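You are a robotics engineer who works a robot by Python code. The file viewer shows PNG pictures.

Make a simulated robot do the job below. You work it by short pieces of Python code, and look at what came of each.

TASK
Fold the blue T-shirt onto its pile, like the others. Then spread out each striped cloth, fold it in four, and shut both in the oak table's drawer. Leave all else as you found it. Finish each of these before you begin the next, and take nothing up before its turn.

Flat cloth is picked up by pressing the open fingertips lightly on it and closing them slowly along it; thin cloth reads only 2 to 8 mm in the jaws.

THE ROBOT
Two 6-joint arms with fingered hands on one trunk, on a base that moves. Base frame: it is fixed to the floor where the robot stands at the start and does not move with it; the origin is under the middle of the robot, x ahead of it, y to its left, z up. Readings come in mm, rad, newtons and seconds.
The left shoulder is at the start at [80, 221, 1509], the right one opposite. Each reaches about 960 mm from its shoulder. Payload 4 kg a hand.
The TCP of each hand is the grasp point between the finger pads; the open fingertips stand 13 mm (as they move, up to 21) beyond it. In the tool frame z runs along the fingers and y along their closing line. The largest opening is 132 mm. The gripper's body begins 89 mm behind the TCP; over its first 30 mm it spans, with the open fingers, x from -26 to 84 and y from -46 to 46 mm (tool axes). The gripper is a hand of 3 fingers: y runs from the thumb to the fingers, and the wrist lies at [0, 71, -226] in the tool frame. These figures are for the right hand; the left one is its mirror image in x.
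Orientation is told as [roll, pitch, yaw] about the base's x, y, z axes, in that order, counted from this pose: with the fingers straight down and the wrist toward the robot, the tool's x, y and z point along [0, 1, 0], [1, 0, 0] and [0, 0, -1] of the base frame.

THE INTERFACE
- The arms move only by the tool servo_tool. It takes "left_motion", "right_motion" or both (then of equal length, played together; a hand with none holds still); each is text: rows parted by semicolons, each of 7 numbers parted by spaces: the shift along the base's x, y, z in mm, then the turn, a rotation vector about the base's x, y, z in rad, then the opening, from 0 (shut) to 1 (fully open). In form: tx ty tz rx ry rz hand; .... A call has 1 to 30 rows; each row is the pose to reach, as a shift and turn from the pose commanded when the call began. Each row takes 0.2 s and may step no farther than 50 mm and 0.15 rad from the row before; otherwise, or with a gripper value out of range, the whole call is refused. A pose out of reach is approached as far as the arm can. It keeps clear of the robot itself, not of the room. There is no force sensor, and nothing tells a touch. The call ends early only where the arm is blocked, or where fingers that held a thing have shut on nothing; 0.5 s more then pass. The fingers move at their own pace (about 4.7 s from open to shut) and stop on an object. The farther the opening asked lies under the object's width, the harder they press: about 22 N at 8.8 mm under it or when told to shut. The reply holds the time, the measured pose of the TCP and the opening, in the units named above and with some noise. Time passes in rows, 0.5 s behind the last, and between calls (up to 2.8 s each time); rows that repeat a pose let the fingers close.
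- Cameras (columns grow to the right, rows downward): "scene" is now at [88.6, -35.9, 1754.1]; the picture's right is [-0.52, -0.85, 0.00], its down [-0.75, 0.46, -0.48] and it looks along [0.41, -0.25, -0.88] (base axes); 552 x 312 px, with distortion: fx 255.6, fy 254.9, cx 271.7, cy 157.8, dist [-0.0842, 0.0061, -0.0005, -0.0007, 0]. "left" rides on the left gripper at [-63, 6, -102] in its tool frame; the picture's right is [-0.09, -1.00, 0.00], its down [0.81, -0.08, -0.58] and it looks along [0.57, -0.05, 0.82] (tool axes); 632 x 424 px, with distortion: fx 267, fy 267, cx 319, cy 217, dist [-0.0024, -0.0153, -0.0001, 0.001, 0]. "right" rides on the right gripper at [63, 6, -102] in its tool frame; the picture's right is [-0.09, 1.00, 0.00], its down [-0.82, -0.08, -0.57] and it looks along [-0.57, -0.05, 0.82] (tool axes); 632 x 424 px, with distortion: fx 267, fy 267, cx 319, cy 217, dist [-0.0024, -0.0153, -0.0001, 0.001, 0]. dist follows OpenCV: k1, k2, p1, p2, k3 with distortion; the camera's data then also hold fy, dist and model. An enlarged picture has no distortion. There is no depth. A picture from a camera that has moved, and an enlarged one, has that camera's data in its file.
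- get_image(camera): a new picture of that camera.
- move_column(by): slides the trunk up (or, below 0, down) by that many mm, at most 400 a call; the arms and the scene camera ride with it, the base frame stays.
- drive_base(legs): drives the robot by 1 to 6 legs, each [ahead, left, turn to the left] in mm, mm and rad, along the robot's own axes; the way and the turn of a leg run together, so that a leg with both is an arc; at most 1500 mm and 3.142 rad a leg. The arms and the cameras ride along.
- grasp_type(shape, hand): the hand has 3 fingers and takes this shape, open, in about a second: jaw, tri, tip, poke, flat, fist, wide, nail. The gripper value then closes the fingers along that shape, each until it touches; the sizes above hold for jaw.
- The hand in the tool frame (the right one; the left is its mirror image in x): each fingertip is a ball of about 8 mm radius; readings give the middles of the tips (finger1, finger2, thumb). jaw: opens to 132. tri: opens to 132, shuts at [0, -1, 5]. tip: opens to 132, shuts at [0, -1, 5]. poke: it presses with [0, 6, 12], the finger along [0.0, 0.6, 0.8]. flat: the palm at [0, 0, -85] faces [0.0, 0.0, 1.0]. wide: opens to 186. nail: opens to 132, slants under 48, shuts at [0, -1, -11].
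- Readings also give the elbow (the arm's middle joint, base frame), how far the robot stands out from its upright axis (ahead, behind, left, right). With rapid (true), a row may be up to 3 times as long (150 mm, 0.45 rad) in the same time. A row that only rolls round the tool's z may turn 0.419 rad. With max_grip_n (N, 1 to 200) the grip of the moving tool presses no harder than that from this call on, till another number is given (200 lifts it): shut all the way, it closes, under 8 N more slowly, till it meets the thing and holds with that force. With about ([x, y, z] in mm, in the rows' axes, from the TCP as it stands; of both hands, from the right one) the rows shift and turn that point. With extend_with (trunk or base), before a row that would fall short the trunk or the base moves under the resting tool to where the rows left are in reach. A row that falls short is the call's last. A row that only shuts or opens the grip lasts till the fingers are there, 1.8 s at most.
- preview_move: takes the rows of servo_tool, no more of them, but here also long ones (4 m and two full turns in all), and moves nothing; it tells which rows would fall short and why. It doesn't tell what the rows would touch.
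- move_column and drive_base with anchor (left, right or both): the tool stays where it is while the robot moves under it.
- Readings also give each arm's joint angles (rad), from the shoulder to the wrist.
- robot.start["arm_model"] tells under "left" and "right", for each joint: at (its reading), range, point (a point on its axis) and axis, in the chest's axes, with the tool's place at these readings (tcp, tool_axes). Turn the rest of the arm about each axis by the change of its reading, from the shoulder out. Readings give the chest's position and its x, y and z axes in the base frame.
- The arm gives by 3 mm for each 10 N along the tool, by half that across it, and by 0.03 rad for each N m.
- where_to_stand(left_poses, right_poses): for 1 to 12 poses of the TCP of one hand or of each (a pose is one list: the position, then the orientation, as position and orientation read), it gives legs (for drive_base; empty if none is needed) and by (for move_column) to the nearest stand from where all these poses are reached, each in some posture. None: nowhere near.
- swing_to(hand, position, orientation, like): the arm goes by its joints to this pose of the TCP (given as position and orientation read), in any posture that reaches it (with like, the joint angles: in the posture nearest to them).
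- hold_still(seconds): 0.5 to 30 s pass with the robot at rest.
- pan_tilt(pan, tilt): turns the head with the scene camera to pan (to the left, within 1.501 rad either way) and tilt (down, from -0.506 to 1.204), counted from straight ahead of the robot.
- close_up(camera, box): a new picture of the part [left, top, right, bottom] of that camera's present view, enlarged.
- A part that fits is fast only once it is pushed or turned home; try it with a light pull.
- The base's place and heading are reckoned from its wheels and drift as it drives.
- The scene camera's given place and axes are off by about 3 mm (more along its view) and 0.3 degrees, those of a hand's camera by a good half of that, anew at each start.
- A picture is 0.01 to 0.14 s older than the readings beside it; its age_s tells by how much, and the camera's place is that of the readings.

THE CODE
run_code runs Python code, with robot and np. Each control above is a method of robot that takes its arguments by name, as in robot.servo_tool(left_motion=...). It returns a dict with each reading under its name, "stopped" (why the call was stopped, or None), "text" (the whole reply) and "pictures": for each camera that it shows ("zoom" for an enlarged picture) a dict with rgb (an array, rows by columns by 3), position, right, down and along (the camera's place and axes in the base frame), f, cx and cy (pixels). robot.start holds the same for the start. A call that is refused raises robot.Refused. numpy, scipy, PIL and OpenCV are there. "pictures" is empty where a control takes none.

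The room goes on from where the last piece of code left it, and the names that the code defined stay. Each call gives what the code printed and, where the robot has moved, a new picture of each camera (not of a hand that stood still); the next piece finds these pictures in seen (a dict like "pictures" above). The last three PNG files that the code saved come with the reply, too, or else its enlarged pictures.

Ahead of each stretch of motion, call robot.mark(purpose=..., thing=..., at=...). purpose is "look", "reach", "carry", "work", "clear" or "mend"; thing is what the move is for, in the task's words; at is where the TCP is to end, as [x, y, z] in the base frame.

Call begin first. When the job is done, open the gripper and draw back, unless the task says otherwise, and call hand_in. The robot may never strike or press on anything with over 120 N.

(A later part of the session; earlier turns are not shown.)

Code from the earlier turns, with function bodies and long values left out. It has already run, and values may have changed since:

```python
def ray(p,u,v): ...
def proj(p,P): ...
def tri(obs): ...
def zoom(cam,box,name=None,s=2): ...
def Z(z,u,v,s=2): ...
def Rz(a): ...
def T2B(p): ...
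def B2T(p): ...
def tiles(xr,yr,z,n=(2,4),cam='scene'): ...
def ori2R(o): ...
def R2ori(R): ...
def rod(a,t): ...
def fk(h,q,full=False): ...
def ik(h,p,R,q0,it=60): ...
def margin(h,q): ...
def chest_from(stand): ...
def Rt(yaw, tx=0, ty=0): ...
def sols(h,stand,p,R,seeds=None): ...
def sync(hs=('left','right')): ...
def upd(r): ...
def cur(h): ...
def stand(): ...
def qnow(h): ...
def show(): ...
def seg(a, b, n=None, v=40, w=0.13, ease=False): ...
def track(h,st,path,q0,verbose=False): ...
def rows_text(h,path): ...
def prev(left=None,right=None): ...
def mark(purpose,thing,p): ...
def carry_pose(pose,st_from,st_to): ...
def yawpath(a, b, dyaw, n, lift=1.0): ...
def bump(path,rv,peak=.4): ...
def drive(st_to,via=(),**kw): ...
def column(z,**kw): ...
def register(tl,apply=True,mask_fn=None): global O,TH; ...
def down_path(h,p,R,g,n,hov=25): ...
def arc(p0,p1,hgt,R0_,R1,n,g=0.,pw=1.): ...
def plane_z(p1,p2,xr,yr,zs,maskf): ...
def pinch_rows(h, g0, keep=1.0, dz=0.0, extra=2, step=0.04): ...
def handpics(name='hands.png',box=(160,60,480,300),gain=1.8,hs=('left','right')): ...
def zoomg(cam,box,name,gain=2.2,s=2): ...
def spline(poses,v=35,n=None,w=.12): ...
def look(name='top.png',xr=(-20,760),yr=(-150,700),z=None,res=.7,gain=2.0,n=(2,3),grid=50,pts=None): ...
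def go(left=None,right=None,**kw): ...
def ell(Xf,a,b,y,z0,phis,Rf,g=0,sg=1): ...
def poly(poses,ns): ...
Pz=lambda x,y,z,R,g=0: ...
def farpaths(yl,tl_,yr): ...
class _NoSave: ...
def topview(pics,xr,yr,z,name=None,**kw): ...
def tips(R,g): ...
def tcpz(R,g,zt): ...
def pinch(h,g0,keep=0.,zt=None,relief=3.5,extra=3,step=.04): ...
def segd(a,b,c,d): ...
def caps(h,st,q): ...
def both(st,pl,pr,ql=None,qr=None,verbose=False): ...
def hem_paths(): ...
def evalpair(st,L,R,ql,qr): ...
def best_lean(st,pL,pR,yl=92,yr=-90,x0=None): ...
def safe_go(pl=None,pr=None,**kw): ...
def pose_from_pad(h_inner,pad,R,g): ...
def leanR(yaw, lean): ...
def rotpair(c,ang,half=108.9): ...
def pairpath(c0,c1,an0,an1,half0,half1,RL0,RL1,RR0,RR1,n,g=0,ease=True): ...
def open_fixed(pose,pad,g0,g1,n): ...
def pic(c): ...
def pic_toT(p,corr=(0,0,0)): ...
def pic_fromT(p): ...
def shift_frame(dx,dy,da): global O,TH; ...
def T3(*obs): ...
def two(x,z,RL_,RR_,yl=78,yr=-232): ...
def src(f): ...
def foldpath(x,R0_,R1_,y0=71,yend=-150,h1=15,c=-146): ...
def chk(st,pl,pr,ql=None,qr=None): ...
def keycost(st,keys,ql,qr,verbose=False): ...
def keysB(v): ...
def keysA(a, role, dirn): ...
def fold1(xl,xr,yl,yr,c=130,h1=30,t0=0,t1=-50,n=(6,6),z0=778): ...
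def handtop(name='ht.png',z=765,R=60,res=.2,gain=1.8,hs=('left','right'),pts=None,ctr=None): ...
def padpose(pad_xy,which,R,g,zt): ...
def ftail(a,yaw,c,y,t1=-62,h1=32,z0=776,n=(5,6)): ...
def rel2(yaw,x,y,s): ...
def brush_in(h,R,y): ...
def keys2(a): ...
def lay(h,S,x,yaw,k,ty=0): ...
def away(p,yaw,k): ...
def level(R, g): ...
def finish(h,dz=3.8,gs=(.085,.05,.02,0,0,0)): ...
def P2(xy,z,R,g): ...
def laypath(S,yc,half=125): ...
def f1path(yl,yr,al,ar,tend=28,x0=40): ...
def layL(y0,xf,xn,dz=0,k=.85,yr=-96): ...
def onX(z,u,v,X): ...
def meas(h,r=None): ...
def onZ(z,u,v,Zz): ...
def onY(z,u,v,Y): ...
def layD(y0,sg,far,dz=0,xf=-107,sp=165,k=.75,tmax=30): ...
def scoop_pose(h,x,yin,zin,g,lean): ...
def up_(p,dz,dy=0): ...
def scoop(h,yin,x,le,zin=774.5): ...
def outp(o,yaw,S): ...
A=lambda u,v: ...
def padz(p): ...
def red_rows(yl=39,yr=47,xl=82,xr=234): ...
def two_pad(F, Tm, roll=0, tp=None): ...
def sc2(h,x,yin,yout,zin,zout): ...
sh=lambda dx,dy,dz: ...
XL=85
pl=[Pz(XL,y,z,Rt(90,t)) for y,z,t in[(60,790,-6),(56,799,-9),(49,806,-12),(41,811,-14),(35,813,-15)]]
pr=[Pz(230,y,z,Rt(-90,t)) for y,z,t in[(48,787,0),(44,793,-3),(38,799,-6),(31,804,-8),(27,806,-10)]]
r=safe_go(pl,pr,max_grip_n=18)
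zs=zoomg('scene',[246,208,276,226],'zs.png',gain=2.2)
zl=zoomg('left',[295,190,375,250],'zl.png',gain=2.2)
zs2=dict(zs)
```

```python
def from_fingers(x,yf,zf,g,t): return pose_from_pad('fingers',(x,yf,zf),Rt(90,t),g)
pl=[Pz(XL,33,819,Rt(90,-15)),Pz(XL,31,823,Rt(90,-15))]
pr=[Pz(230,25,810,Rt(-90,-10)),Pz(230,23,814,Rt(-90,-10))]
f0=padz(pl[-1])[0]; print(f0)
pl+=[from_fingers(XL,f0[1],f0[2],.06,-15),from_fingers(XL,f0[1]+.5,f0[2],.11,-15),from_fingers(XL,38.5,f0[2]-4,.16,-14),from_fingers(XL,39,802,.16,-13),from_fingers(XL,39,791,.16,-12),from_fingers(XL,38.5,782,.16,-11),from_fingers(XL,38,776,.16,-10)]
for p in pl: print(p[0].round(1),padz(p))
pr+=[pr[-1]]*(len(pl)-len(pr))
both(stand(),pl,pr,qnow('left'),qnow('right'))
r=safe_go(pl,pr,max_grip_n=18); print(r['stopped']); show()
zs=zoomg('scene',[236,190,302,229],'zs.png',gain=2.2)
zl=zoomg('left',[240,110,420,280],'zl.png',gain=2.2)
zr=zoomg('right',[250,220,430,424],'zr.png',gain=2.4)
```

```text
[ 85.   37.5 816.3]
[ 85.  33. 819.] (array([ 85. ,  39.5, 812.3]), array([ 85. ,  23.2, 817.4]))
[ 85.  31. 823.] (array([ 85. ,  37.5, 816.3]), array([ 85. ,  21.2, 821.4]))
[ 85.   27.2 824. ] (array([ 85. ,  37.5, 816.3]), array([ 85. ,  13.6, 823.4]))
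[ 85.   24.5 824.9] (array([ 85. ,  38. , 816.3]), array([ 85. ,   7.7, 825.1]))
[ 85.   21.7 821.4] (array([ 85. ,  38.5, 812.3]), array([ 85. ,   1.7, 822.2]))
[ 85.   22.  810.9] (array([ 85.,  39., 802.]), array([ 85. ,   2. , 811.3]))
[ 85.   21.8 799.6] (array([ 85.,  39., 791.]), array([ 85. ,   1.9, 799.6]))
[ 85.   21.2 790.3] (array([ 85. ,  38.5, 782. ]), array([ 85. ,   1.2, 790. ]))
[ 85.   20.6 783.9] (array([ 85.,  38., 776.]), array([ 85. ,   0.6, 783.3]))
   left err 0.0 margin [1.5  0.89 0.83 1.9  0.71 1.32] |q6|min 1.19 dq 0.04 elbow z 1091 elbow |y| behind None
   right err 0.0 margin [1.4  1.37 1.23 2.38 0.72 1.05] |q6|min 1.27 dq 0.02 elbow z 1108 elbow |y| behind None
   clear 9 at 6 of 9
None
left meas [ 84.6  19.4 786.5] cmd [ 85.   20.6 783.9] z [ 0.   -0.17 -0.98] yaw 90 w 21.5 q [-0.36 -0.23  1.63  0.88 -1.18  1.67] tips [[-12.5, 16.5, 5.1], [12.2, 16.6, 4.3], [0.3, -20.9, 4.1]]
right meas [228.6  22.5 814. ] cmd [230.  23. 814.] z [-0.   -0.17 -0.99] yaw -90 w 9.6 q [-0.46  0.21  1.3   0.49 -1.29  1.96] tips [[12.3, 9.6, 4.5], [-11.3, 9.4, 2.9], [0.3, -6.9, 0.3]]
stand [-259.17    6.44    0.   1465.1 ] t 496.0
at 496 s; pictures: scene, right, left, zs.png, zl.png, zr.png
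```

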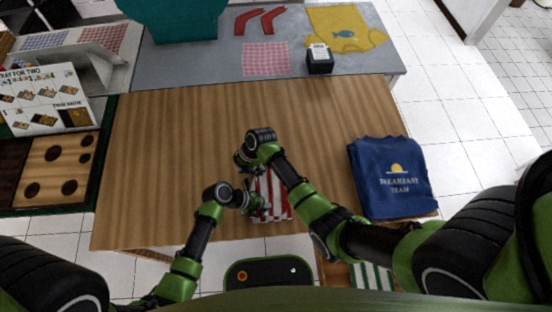

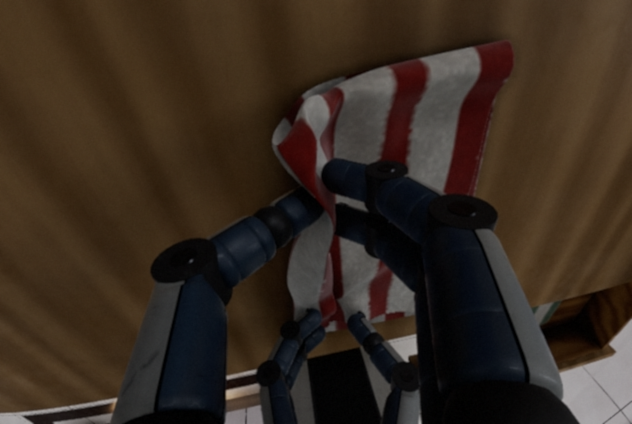

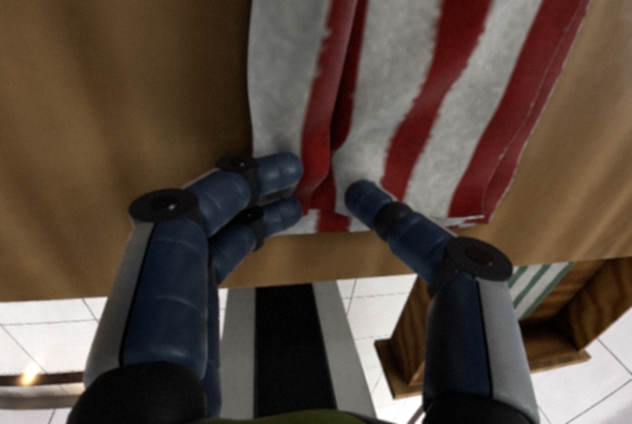

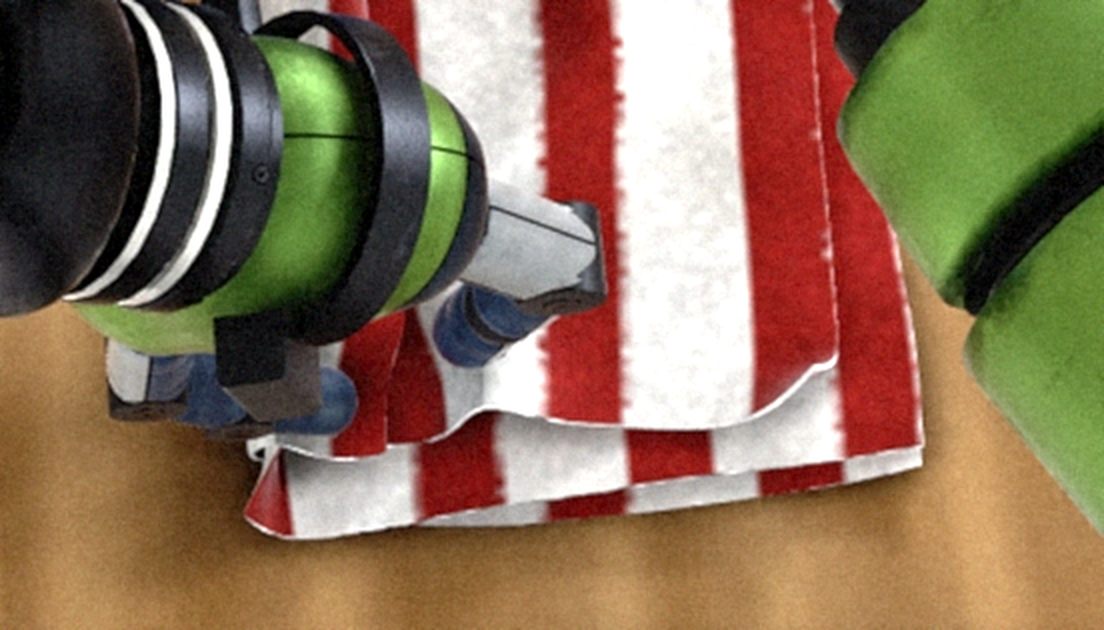

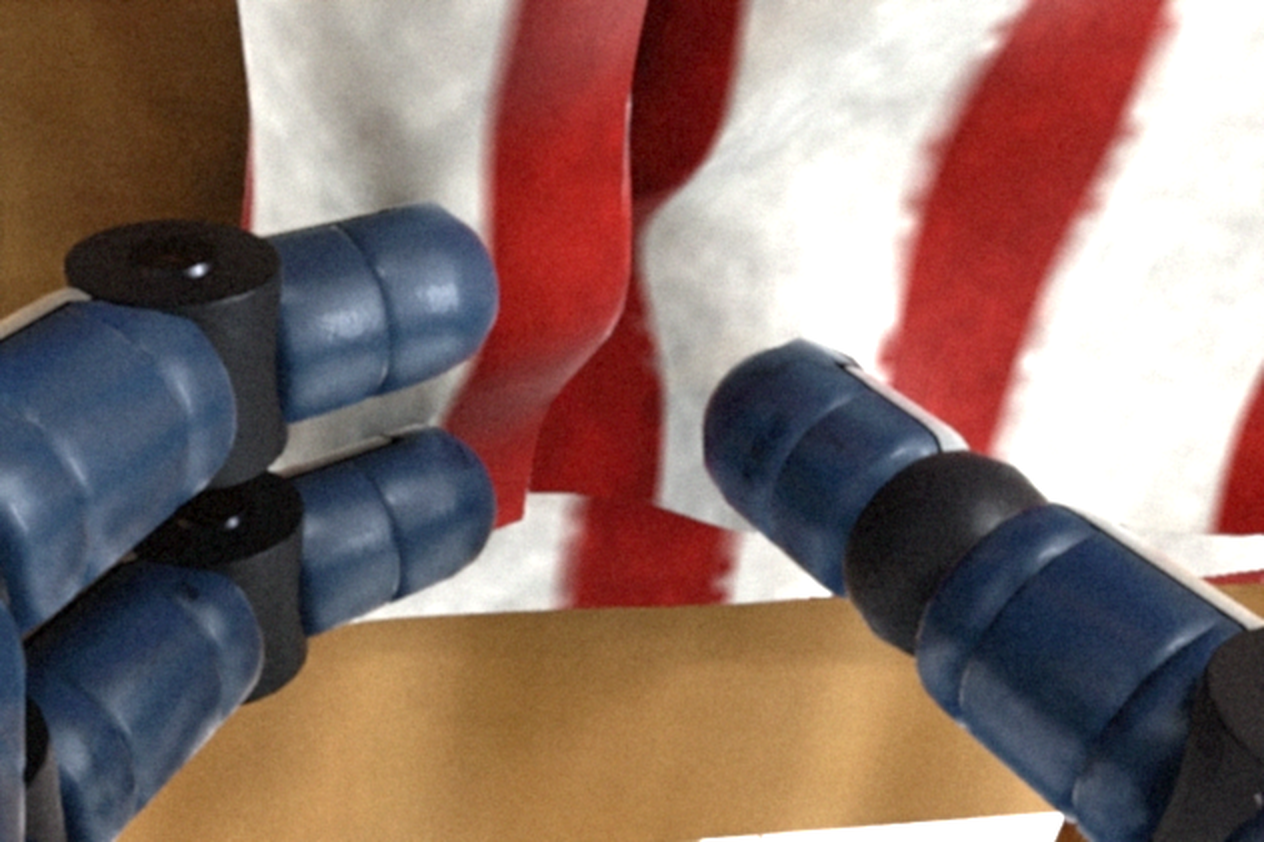

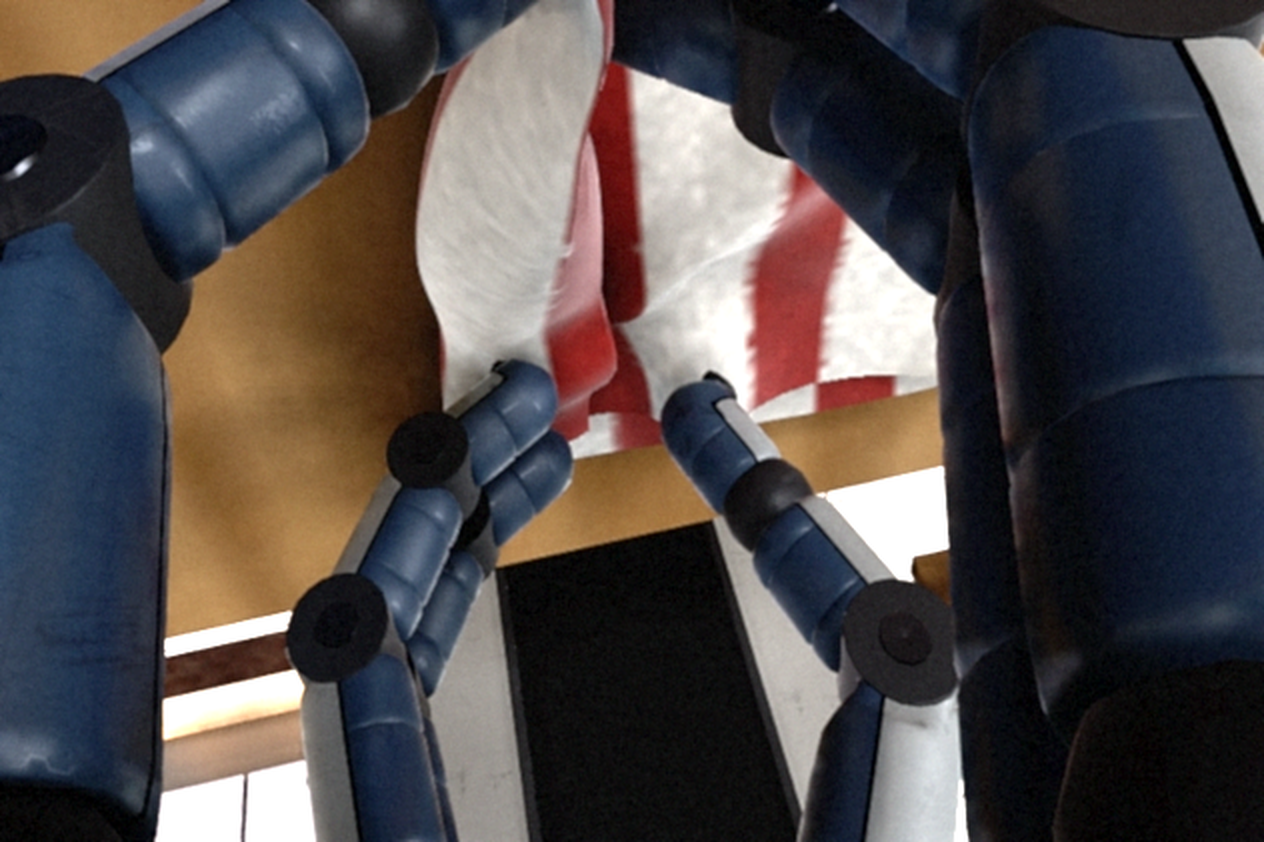

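```python
c=cur('left')
pl=[up_(c,8),(c[0]+[0,3,19],c[1],.2),(c[0]+[0,8,29],Rt(90,-8),.25),(c[0]+[0,14,36],Rt(90,-6),.3),(c[0]+[0,18,38],Rt(90,-5),.34)]
both(stand(),pl,[cur('right')]*len(pl),qnow('left'),qnow('right'))
mark('mend','folded red striped cloth',pl[-1][0])
r=safe_go(pl,None); print(r['stopped']); show()
zs=zoomg('scene',[240,200,284,226],'zs.png',gain=2.2)
zl=zoomg('left',[240,90,420,260],'zl.png',gain=2.0)
zr=zoomg('right',[250,220,430,424],'zr.png',gain=2.2)
```

```text
left err 0.0 margin [1.5  0.91 0.79 1.98 0.72 1.2 ] |q6|min 1.2 dq 0.05 elbow z 1091 elbow |y| behind None
   right err 0.0 margin [1.41 1.37 1.25 2.38 0.72 1.05] |q6|min 1.29 dq 0.0 elbow z 1108 elbow |y| behind None
   clear 8 at 1 of 5
None
left meas [ 83.6  37.9 822.2] cmd [ 85.   38.6 821.9] z [ 0.   -0.09 -1.  ] yaw 90 w 44.0 q [-0.37 -0.26  1.79  0.76 -1.28  1.8 ] tips [[-12.0, 29.7, 4.8], [12.7, 30.4, 4.8], [0.1, -31.0, 3.7]]
right meas [229.1  22.8 814.4] cmd [230.  23. 814.] z [-0.   -0.17 -0.99] yaw -90 w 9.6 q [-0.46  0.22  1.3   0.49 -1.29  1.96] tips [[12.3, 9.6, 4.5], [-11.3, 9.4, 2.9], [0.3, -6.9, 0.3]]
stand [-258.83    6.68    0.   1465.1 ] t 497.5
at 498 s; pictures: scene, left, zs.png, zl.png, zr.png
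```

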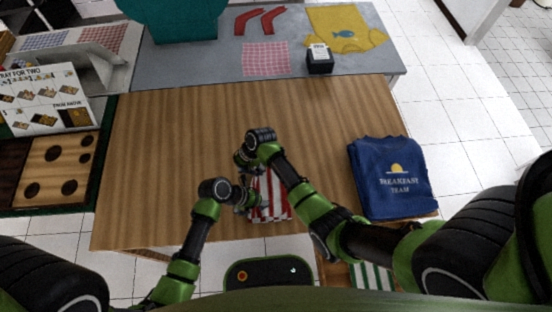

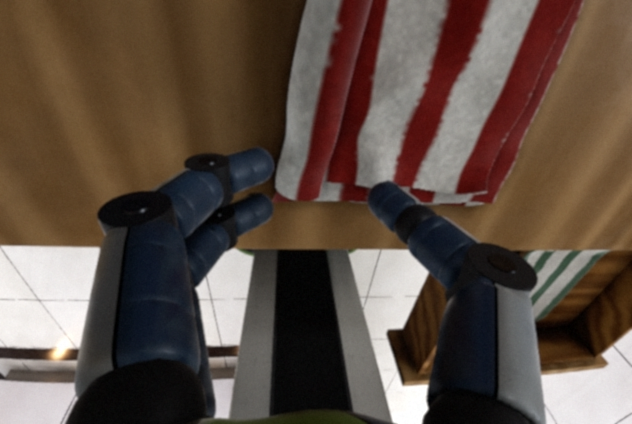

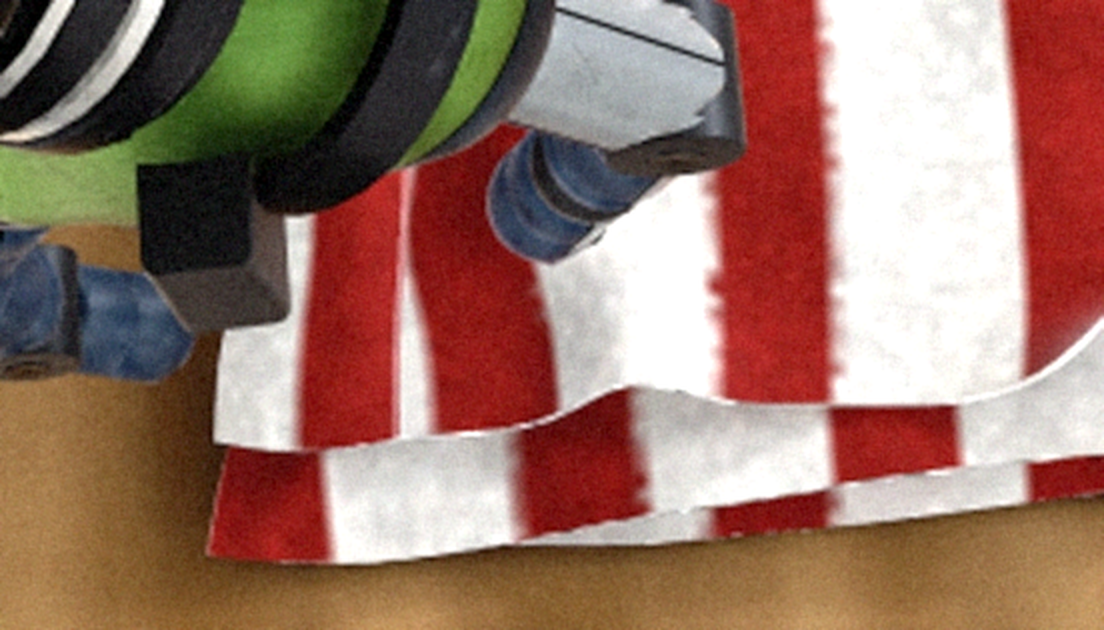

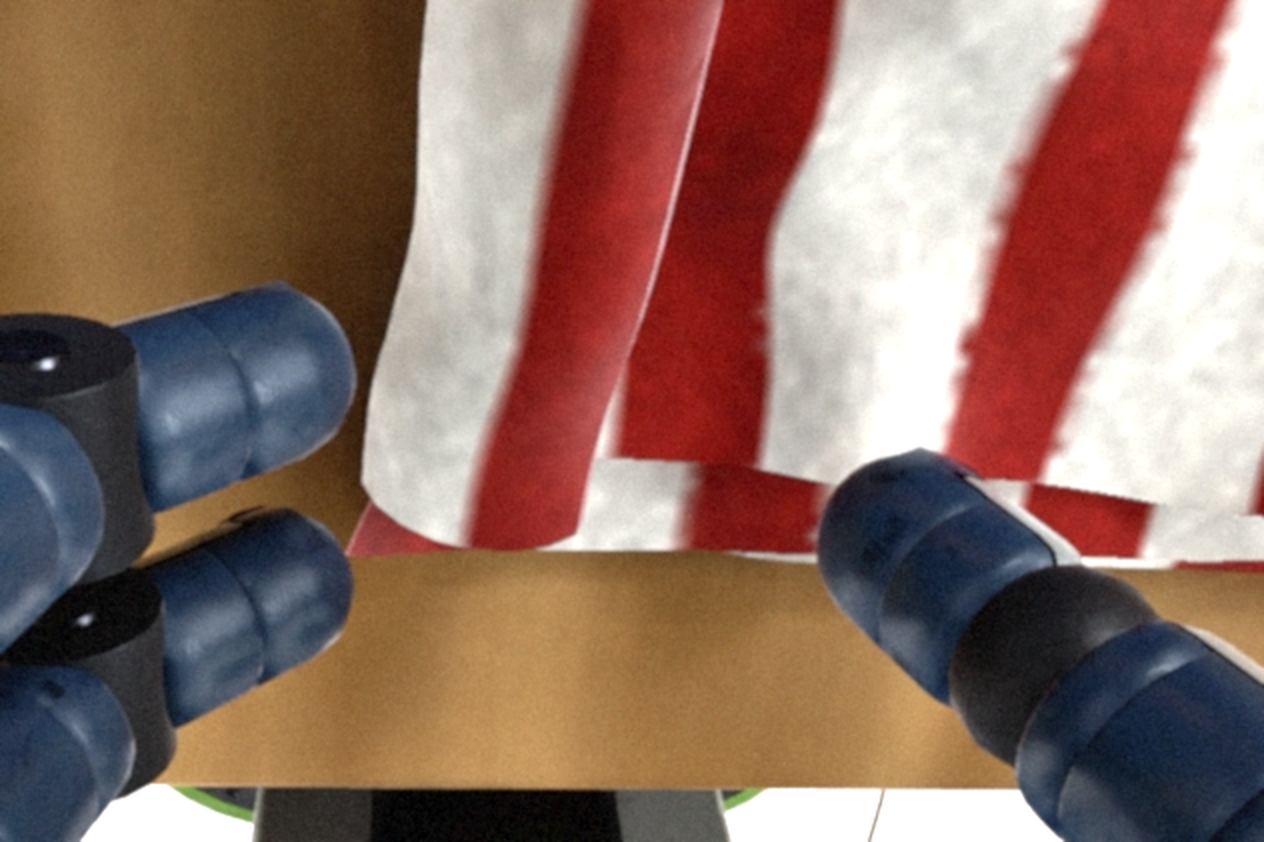

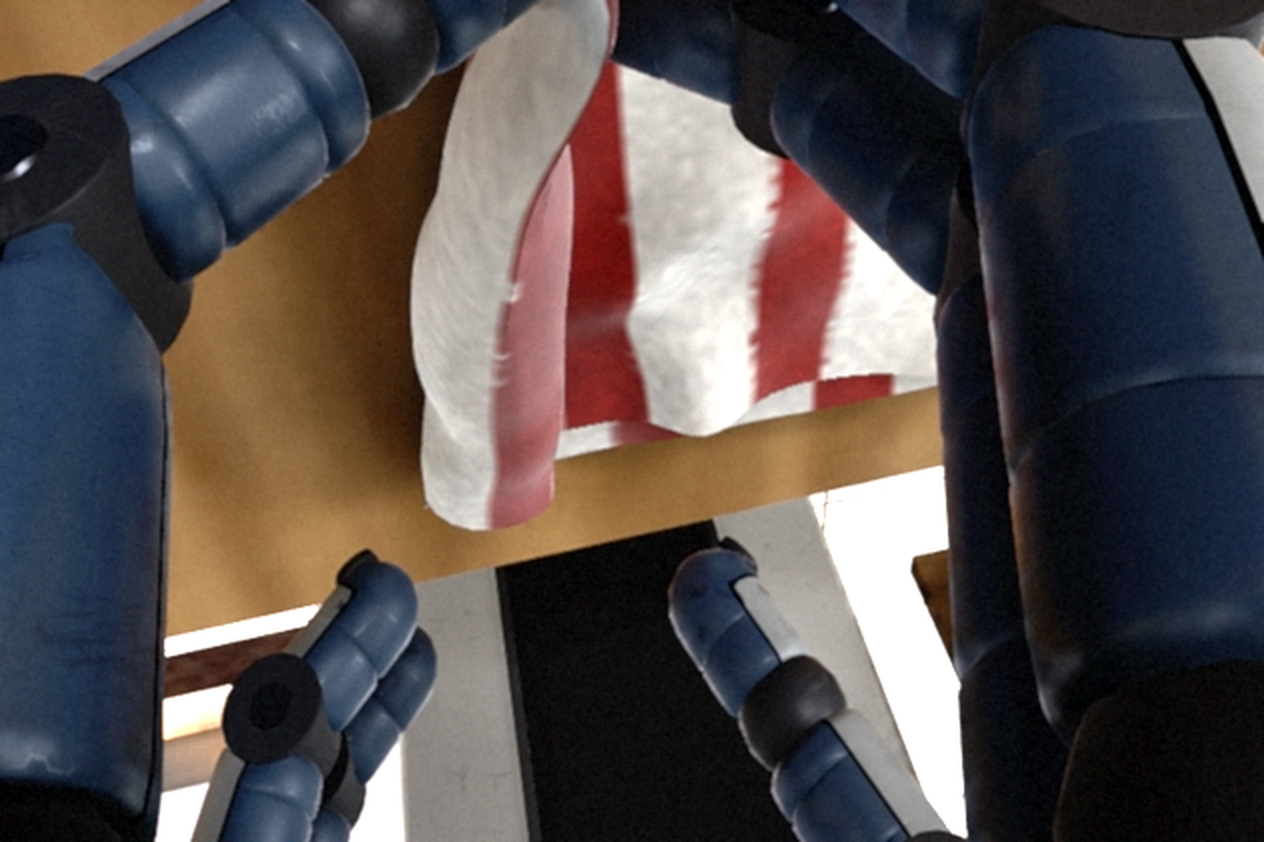

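```python
zs2=dict(zs); zs2['position']=np.array(zs['position'])+(T2B([0,-6.5,0])-T2B([0,0,0]))
print('roll white/red hem',T3(Z(zs2,300,449),Z(zl,470,546)),T3(Z(zr,490,529),Z(zl,470,546)))
print('roll inner hem',T3(Z(zs2,397,440),Z(zl,578,535)),T3(Z(zr,552,508),Z(zl,578,535)))
print('roll outer hem',T3(Z(zs2,215,440),Z(zl,364,485)),T3(Z(zr,427,505),Z(zl,364,485)))
print('inner fold corner',T3(Z(zs2,208,555),Z(zl,348,556)))
print('top stripe2 edge',T3(Z(zs2,437,432),Z(zl,618,458)),T3(Z(zs2,558,414),Z(zl,760,468)))
print('2nd stripe2 edge',T3(Z(zs2,524,540),Z(zl,683,549)))
topview([pic('left')],(20,170),(-110,100),775,'ht.png',res=.2,grid=10,gain=1.8)
zr2=zoomg('right',[250,40,540,260],'zr.png',gain=2.2)
```

```text
roll white/red hem (array([ 60.8,  45.9, 785.4]), array([0.6, 0.6])) (array([ 62.5,  45.8, 787.7]), array([0.4, 0.4]))
roll inner hem (array([ 61.4,  31.7, 782.6]), array([0.1, 0.1])) (array([ 63.9,  32.2, 786.8]), array([0.1, 0.1]))
roll outer hem (array([ 65. ,  59.1, 778.6]), array([0.7, 0.7])) (array([ 66.9,  58.5, 781.8]), array([0.3, 0.3]))
inner fold corner (array([ 49.5,  61.5, 770.6]), array([0.7, 0.7]))
top stripe2 edge (array([ 65.4,  25.8, 769.3]), array([0.3, 0.3])) (array([ 65.9,   7. , 771.3]), array([0.3, 0.3]))
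2nd stripe2 edge (array([ 48.7,  13.8, 764.4]), array([0.2, 0.2]))
at 498 s; pictures: ht.png, zr.png
```

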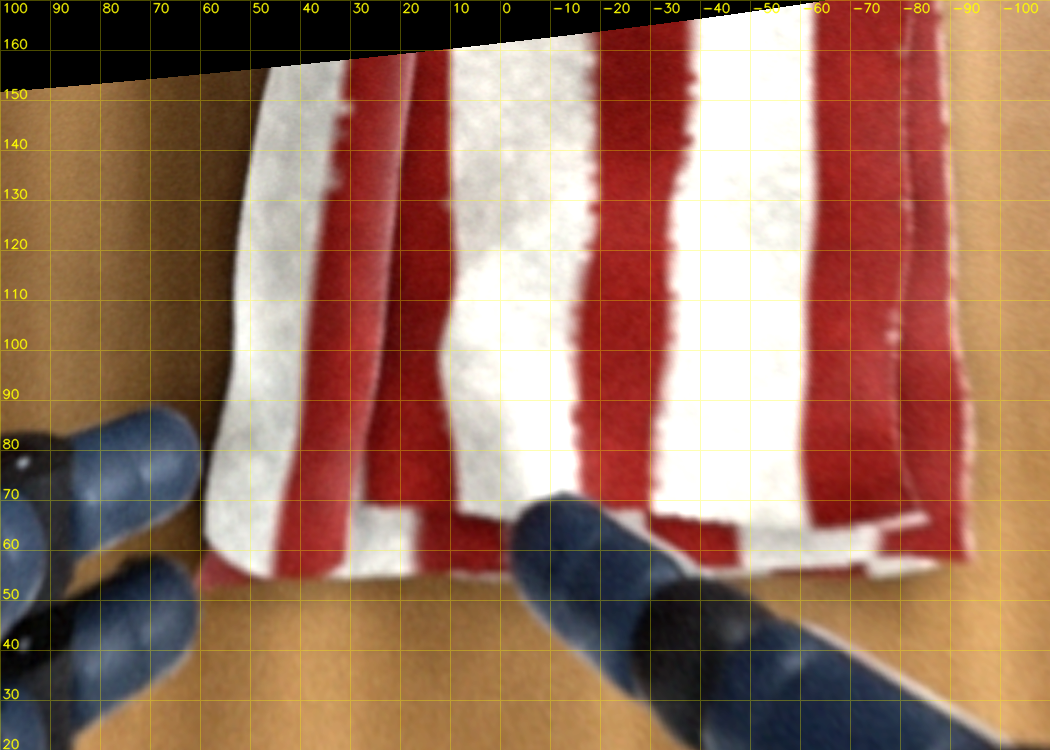

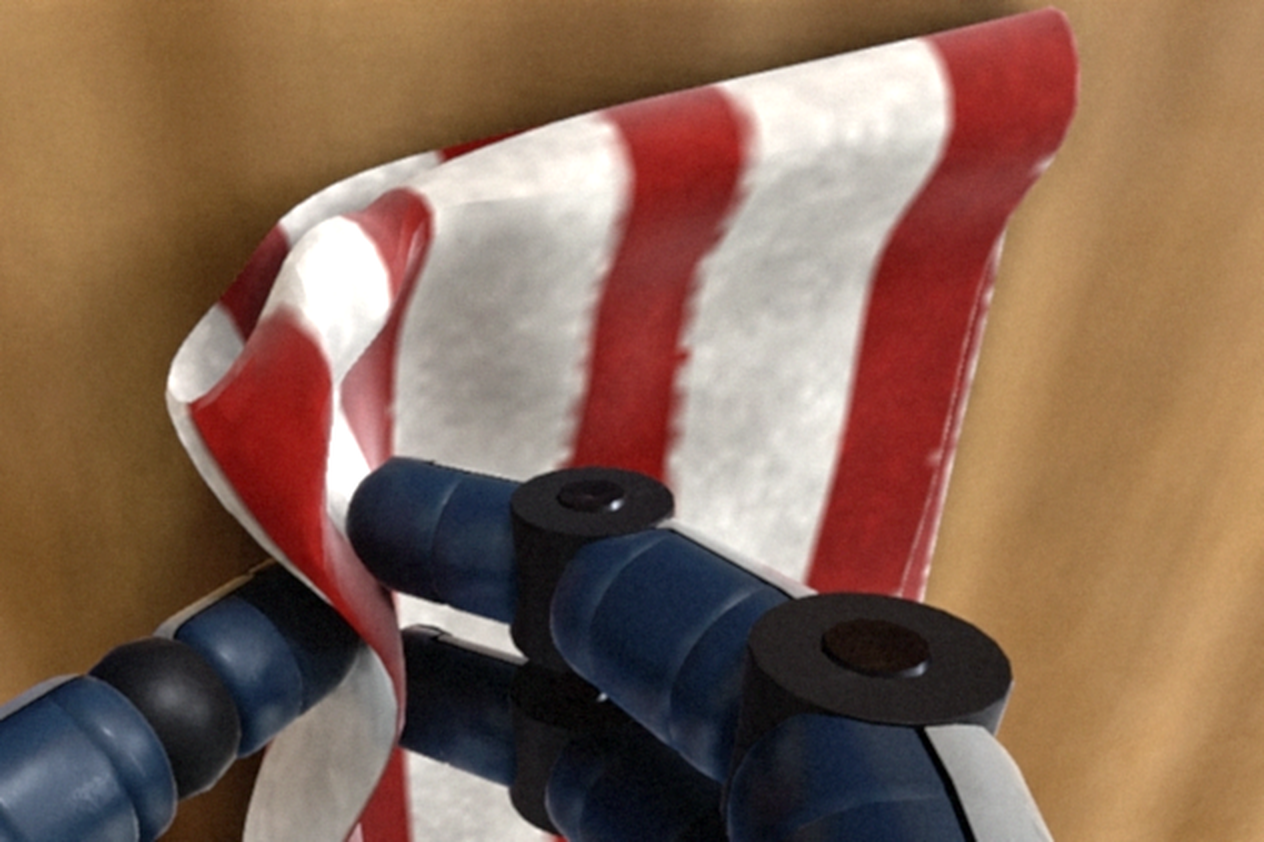

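```python
pr=[Pz(x,y,z,Rt(-90,tx,ty)) for x,y,z,tx,ty in[(229,22,822,-11,2),(227,20,830,-12,4),(225,17,838,-13,6),(223,14,845,-14,8)]]
both(stand(),[cur('left')]*len(pr),pr,qnow('left'),qnow('right'))
r=safe_go(None,pr); print(r['stopped']); show()
zs=zoomg('scene',[240,195,300,228],'zs.png',gain=2.2)
zl=zoomg('left',[240,90,420,260],'zl.png',gain=2.0)
topview([pic('left')],(20,170),(-110,100),778,'ht.png',res=.2,grid=10,gain=1.8)
```

```text
left err 0.0 margin [1.5  0.9  0.79 2.1  0.72 1.2 ] |q6|min 1.29 dq 0.0 elbow z 1092 elbow |y| behind None
   right err 0.0 margin [1.41 1.39 1.25 2.38 0.52 0.95] |q6|min 1.34 dq 0.05 elbow z 1111 elbow |y| behind None
   clear 12 at 0 of 4
None
left meas [ 84.   37.7 822.2] cmd [ 85.   38.6 821.9] z [ 0.   -0.09 -1.  ] yaw 90 w 44.0 q [-0.37 -0.26  1.79  0.76 -1.28  1.8 ] tips [[-12.0, 29.7, 4.8], [12.7, 30.4, 4.8], [0.1, -31.0, 3.7]]
right meas [222.1  13.6 845.4] cmd [223.  14. 845.] z [-0.14 -0.24 -0.96] yaw -89 w 9.6 q [-0.45  0.28  1.3   0.46 -1.49  2.06] tips [[12.3, 9.6, 4.5], [-11.3, 9.4, 2.9], [0.3, -6.9, 0.3]]
stand [-258.52    6.7     0.   1465.1 ] t 498.8
at 499 s; pictures: scene, right, zs.png, zl.png, ht.png
```

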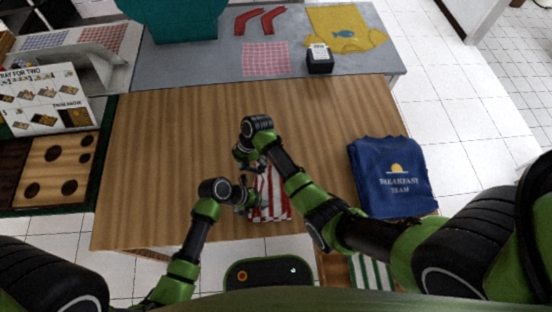

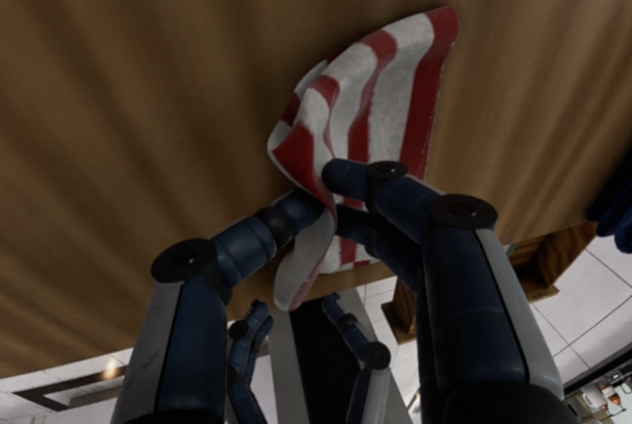

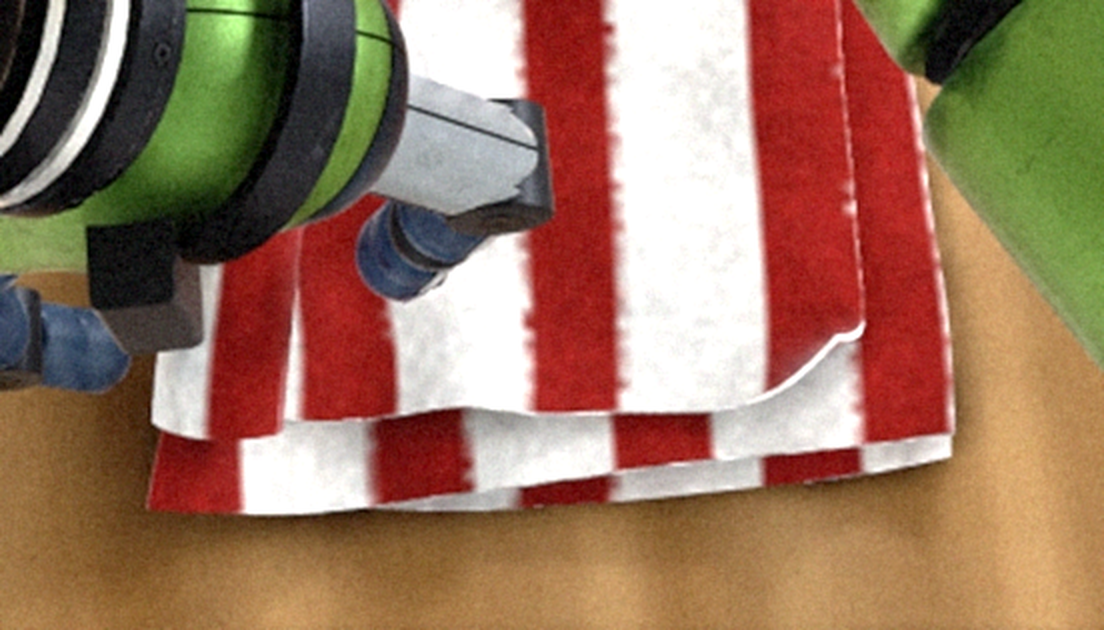

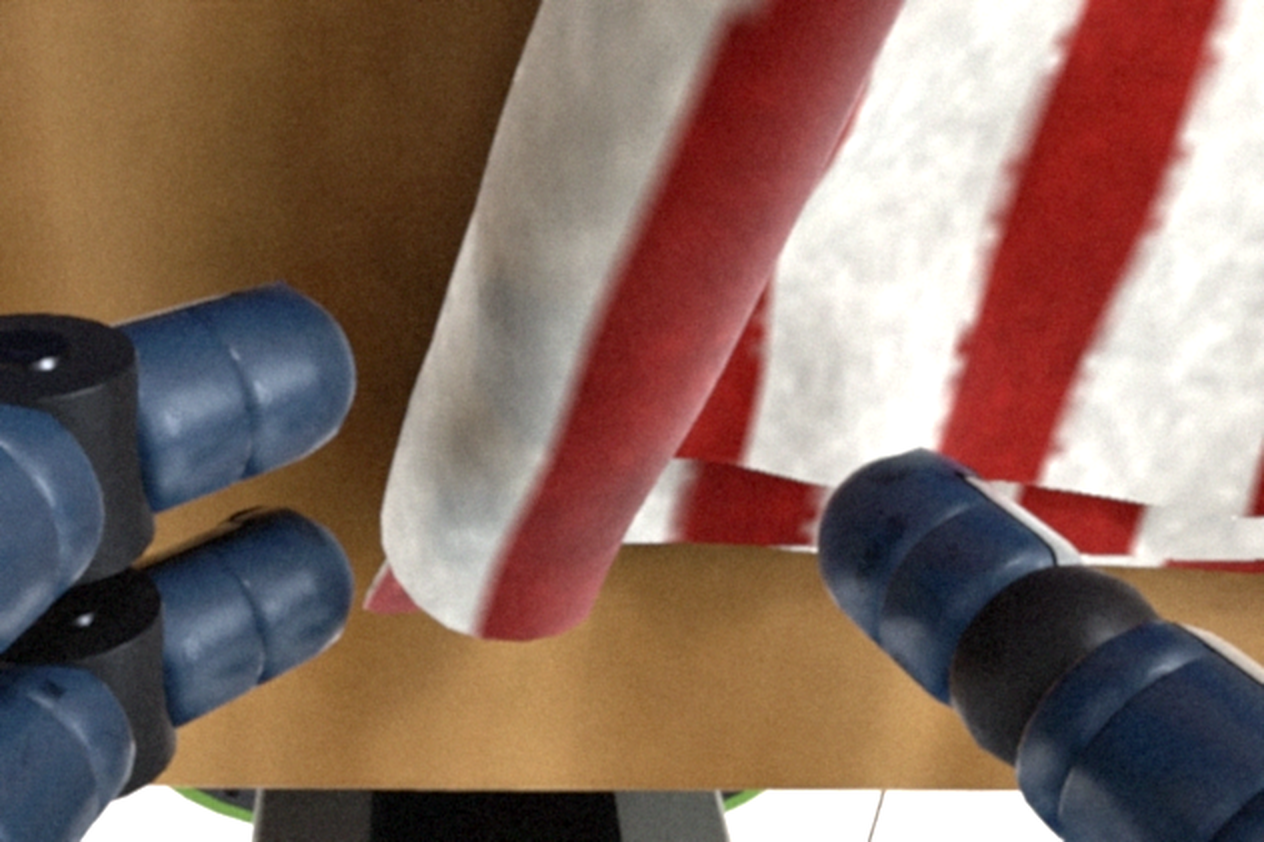

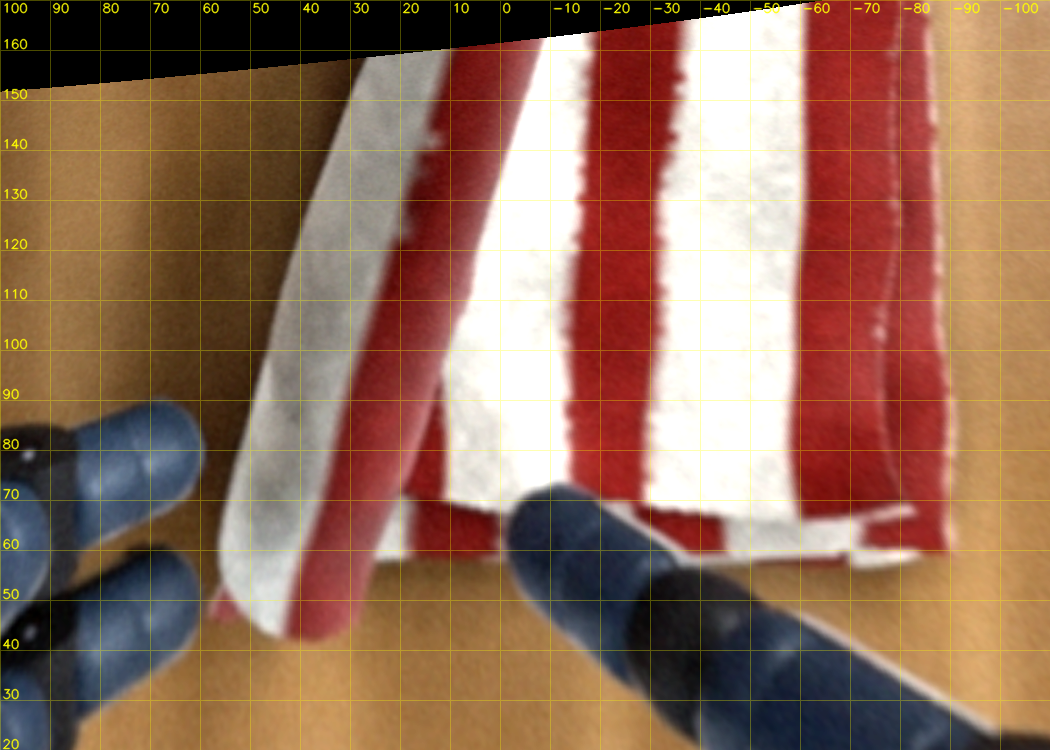

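```python
zs2=dict(zs); zs2['position']=np.array(zs['position'])+(T2B([0,-6.5,0])-T2B([0,0,0]))
print('roll white/red hem',T3(Z(zs2,210,438),Z(zl,480,636)))
print('roll inner hem',T3(Z(zs2,282,432),Z(zl,585,617)))
print('roll outer hem',T3(Z(zs2,152,418),Z(zl,382,530)))
print('inner fold corner',T3(Z(zs2,147,508),Z(zl,363,607)))
print('2nd stripe2 edge',T3(Z(zs2,376,501),Z(zl,674,541)))
zr=zoomg('right',[230,190,390,340],'zr.png',gain=2.4)
zs3=zoomg('scene',[243,208,267,224],'zs.png',gain=2.4)
```

```text
roll white/red hem (array([ 58.7,  44.8, 801.1]), array([0.8, 0.8]))
roll inner hem (array([ 59.3,  31.7, 797.4]), array([0., 0.]))
roll outer hem (array([ 66.2,  56.4, 790.8]), array([0.9, 0.9]))
inner fold corner (array([ 50.3,  58.9, 783.6]), array([0.9, 0.9]))
2nd stripe2 edge (array([ 51.4,  15.2, 766.2]), array([0., 0.]))
at 499 s; pictures: zr.png, zs.png
```

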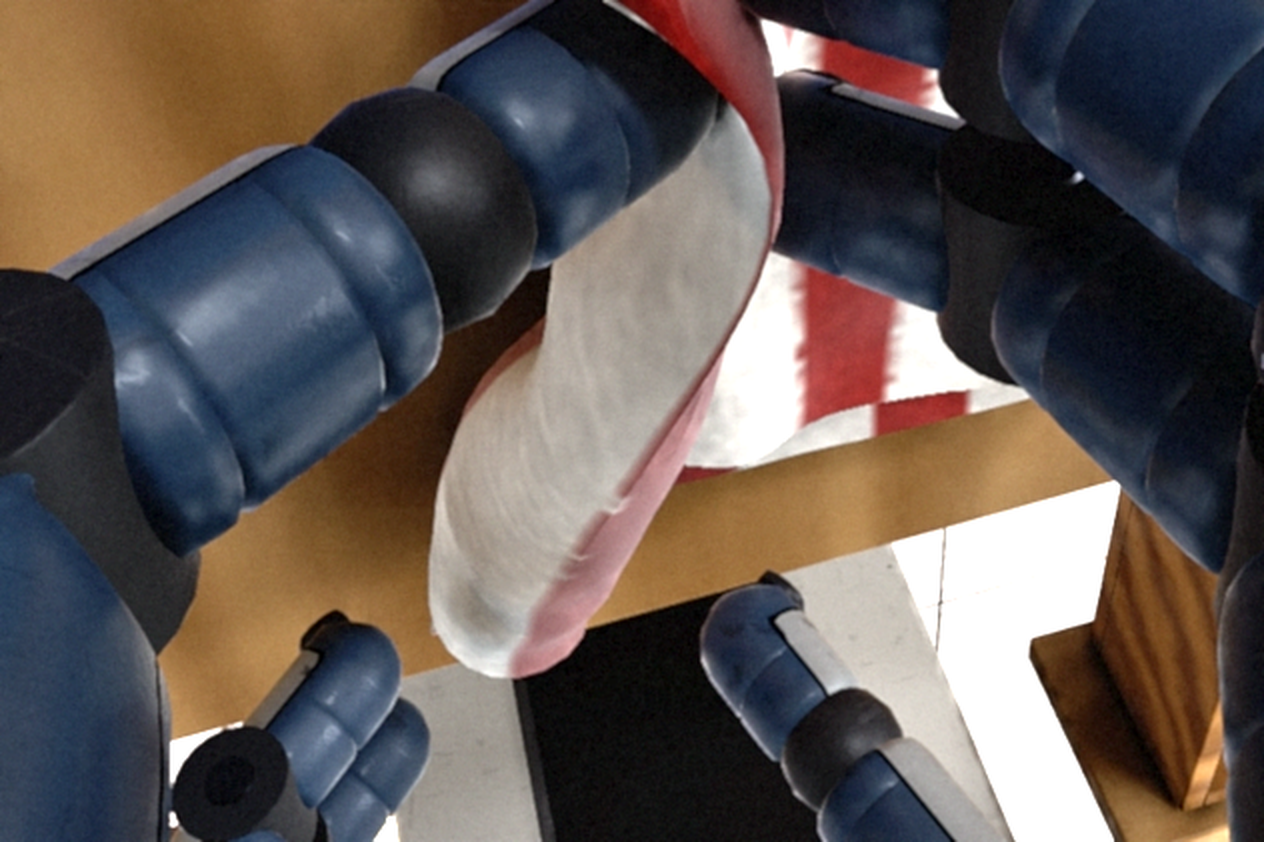

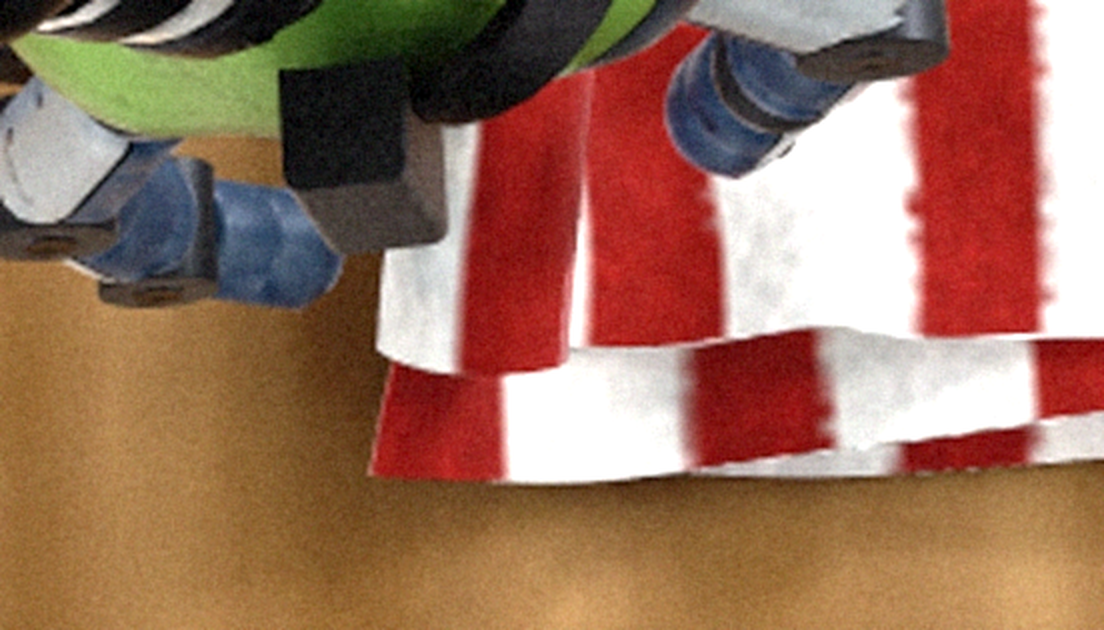

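```python
XL=92
pl=[sc2('left',XL,4,68,z+12,z) for z in(800,787,777)]
pl=[(p,R,pl[0][2]) for p,R,g in pl]
pl+=[sc2('left',XL,yt,yf,zt,zf) for yt,yf,zt,zf in[(4,66,785.5,773.5),(6,62,785,773.2),(8.5,58,784.5,773.2),(11,54.5,784,773.2),(13.5,51,783.5,773.2),(16,48,783,773.5)]]
for p in pl: print(p[0].round(1),round(p[2],3),np.degrees(np.arcsin(p[1][1,2])).round(1))
both(stand(),pl,[cur('right')]*len(pl),qnow('left'),qnow('right'))
mark('reach','folded red striped cloth',pl[-1][0])
r=safe_go(pl,None); print(r['stopped']); show()
zs=zoomg('scene',[240,195,300,228],'zs.png',gain=2.2)
zl=zoomg('left',[230,110,430,290],'zl.png',gain=2.0)
zr=zoomg('right',[230,190,390,340],'zr.png',gain=2.4)
```

```text
[ 92.   36.7 810.3] 0.356 -10.2
[ 92.   36.7 797.3] 0.356 -10.2
[ 92.   36.7 787.3] 0.356 -10.2
[ 92.   35.7 783.8] 0.341 -10.5
[ 92.   34.7 783.4] 0.295 -11.4
[ 92.   34.  783.1] 0.246 -12.4
[ 92.   33.6 782.8] 0.201 -13.5
[ 92.   33.2 782.5] 0.155 -14.9
[ 92.   33.  782.4] 0.114 -16.0
   left err 0.0 margin [1.57 0.92 0.86 1.85 0.73 1.32] |q6|min 1.23 dq 0.05 elbow z 1091 elbow |y| behind None
   right err 0.0 margin [1.42 1.44 1.25 2.4  0.52 0.95] |q6|min 1.48 dq 0.0 elbow z 1117 elbow |y| behind None
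   clear 14 at 0 of 9
None
left meas [ 90.4  31.9 782.4] cmd [ 92.   33.  782.4] z [-0.   -0.27 -0.96] yaw 90 w 18.9 q [-0.24 -0.23  1.58  1.01 -1.25  1.52] tips [[-12.1, 16.3, 5.2], [12.1, 16.2, 5.6], [0.2, -16.2, 3.7]]
right meas [222.2  13.5 845.7] cmd [223.  14. 845.] z [-0.14 -0.24 -0.96] yaw -89 w 9.6 q [-0.45  0.28  1.3   0.46 -1.49  2.06] tips [[12.3, 9.6, 4.5], [-11.3, 9.4, 2.9], [0.3, -6.9, 0.3]]
stand [-258.61    6.66    0.   1465.1 ] t 501.4
at 501 s; pictures: scene, left, zs.png, zl.png, zr.png
```

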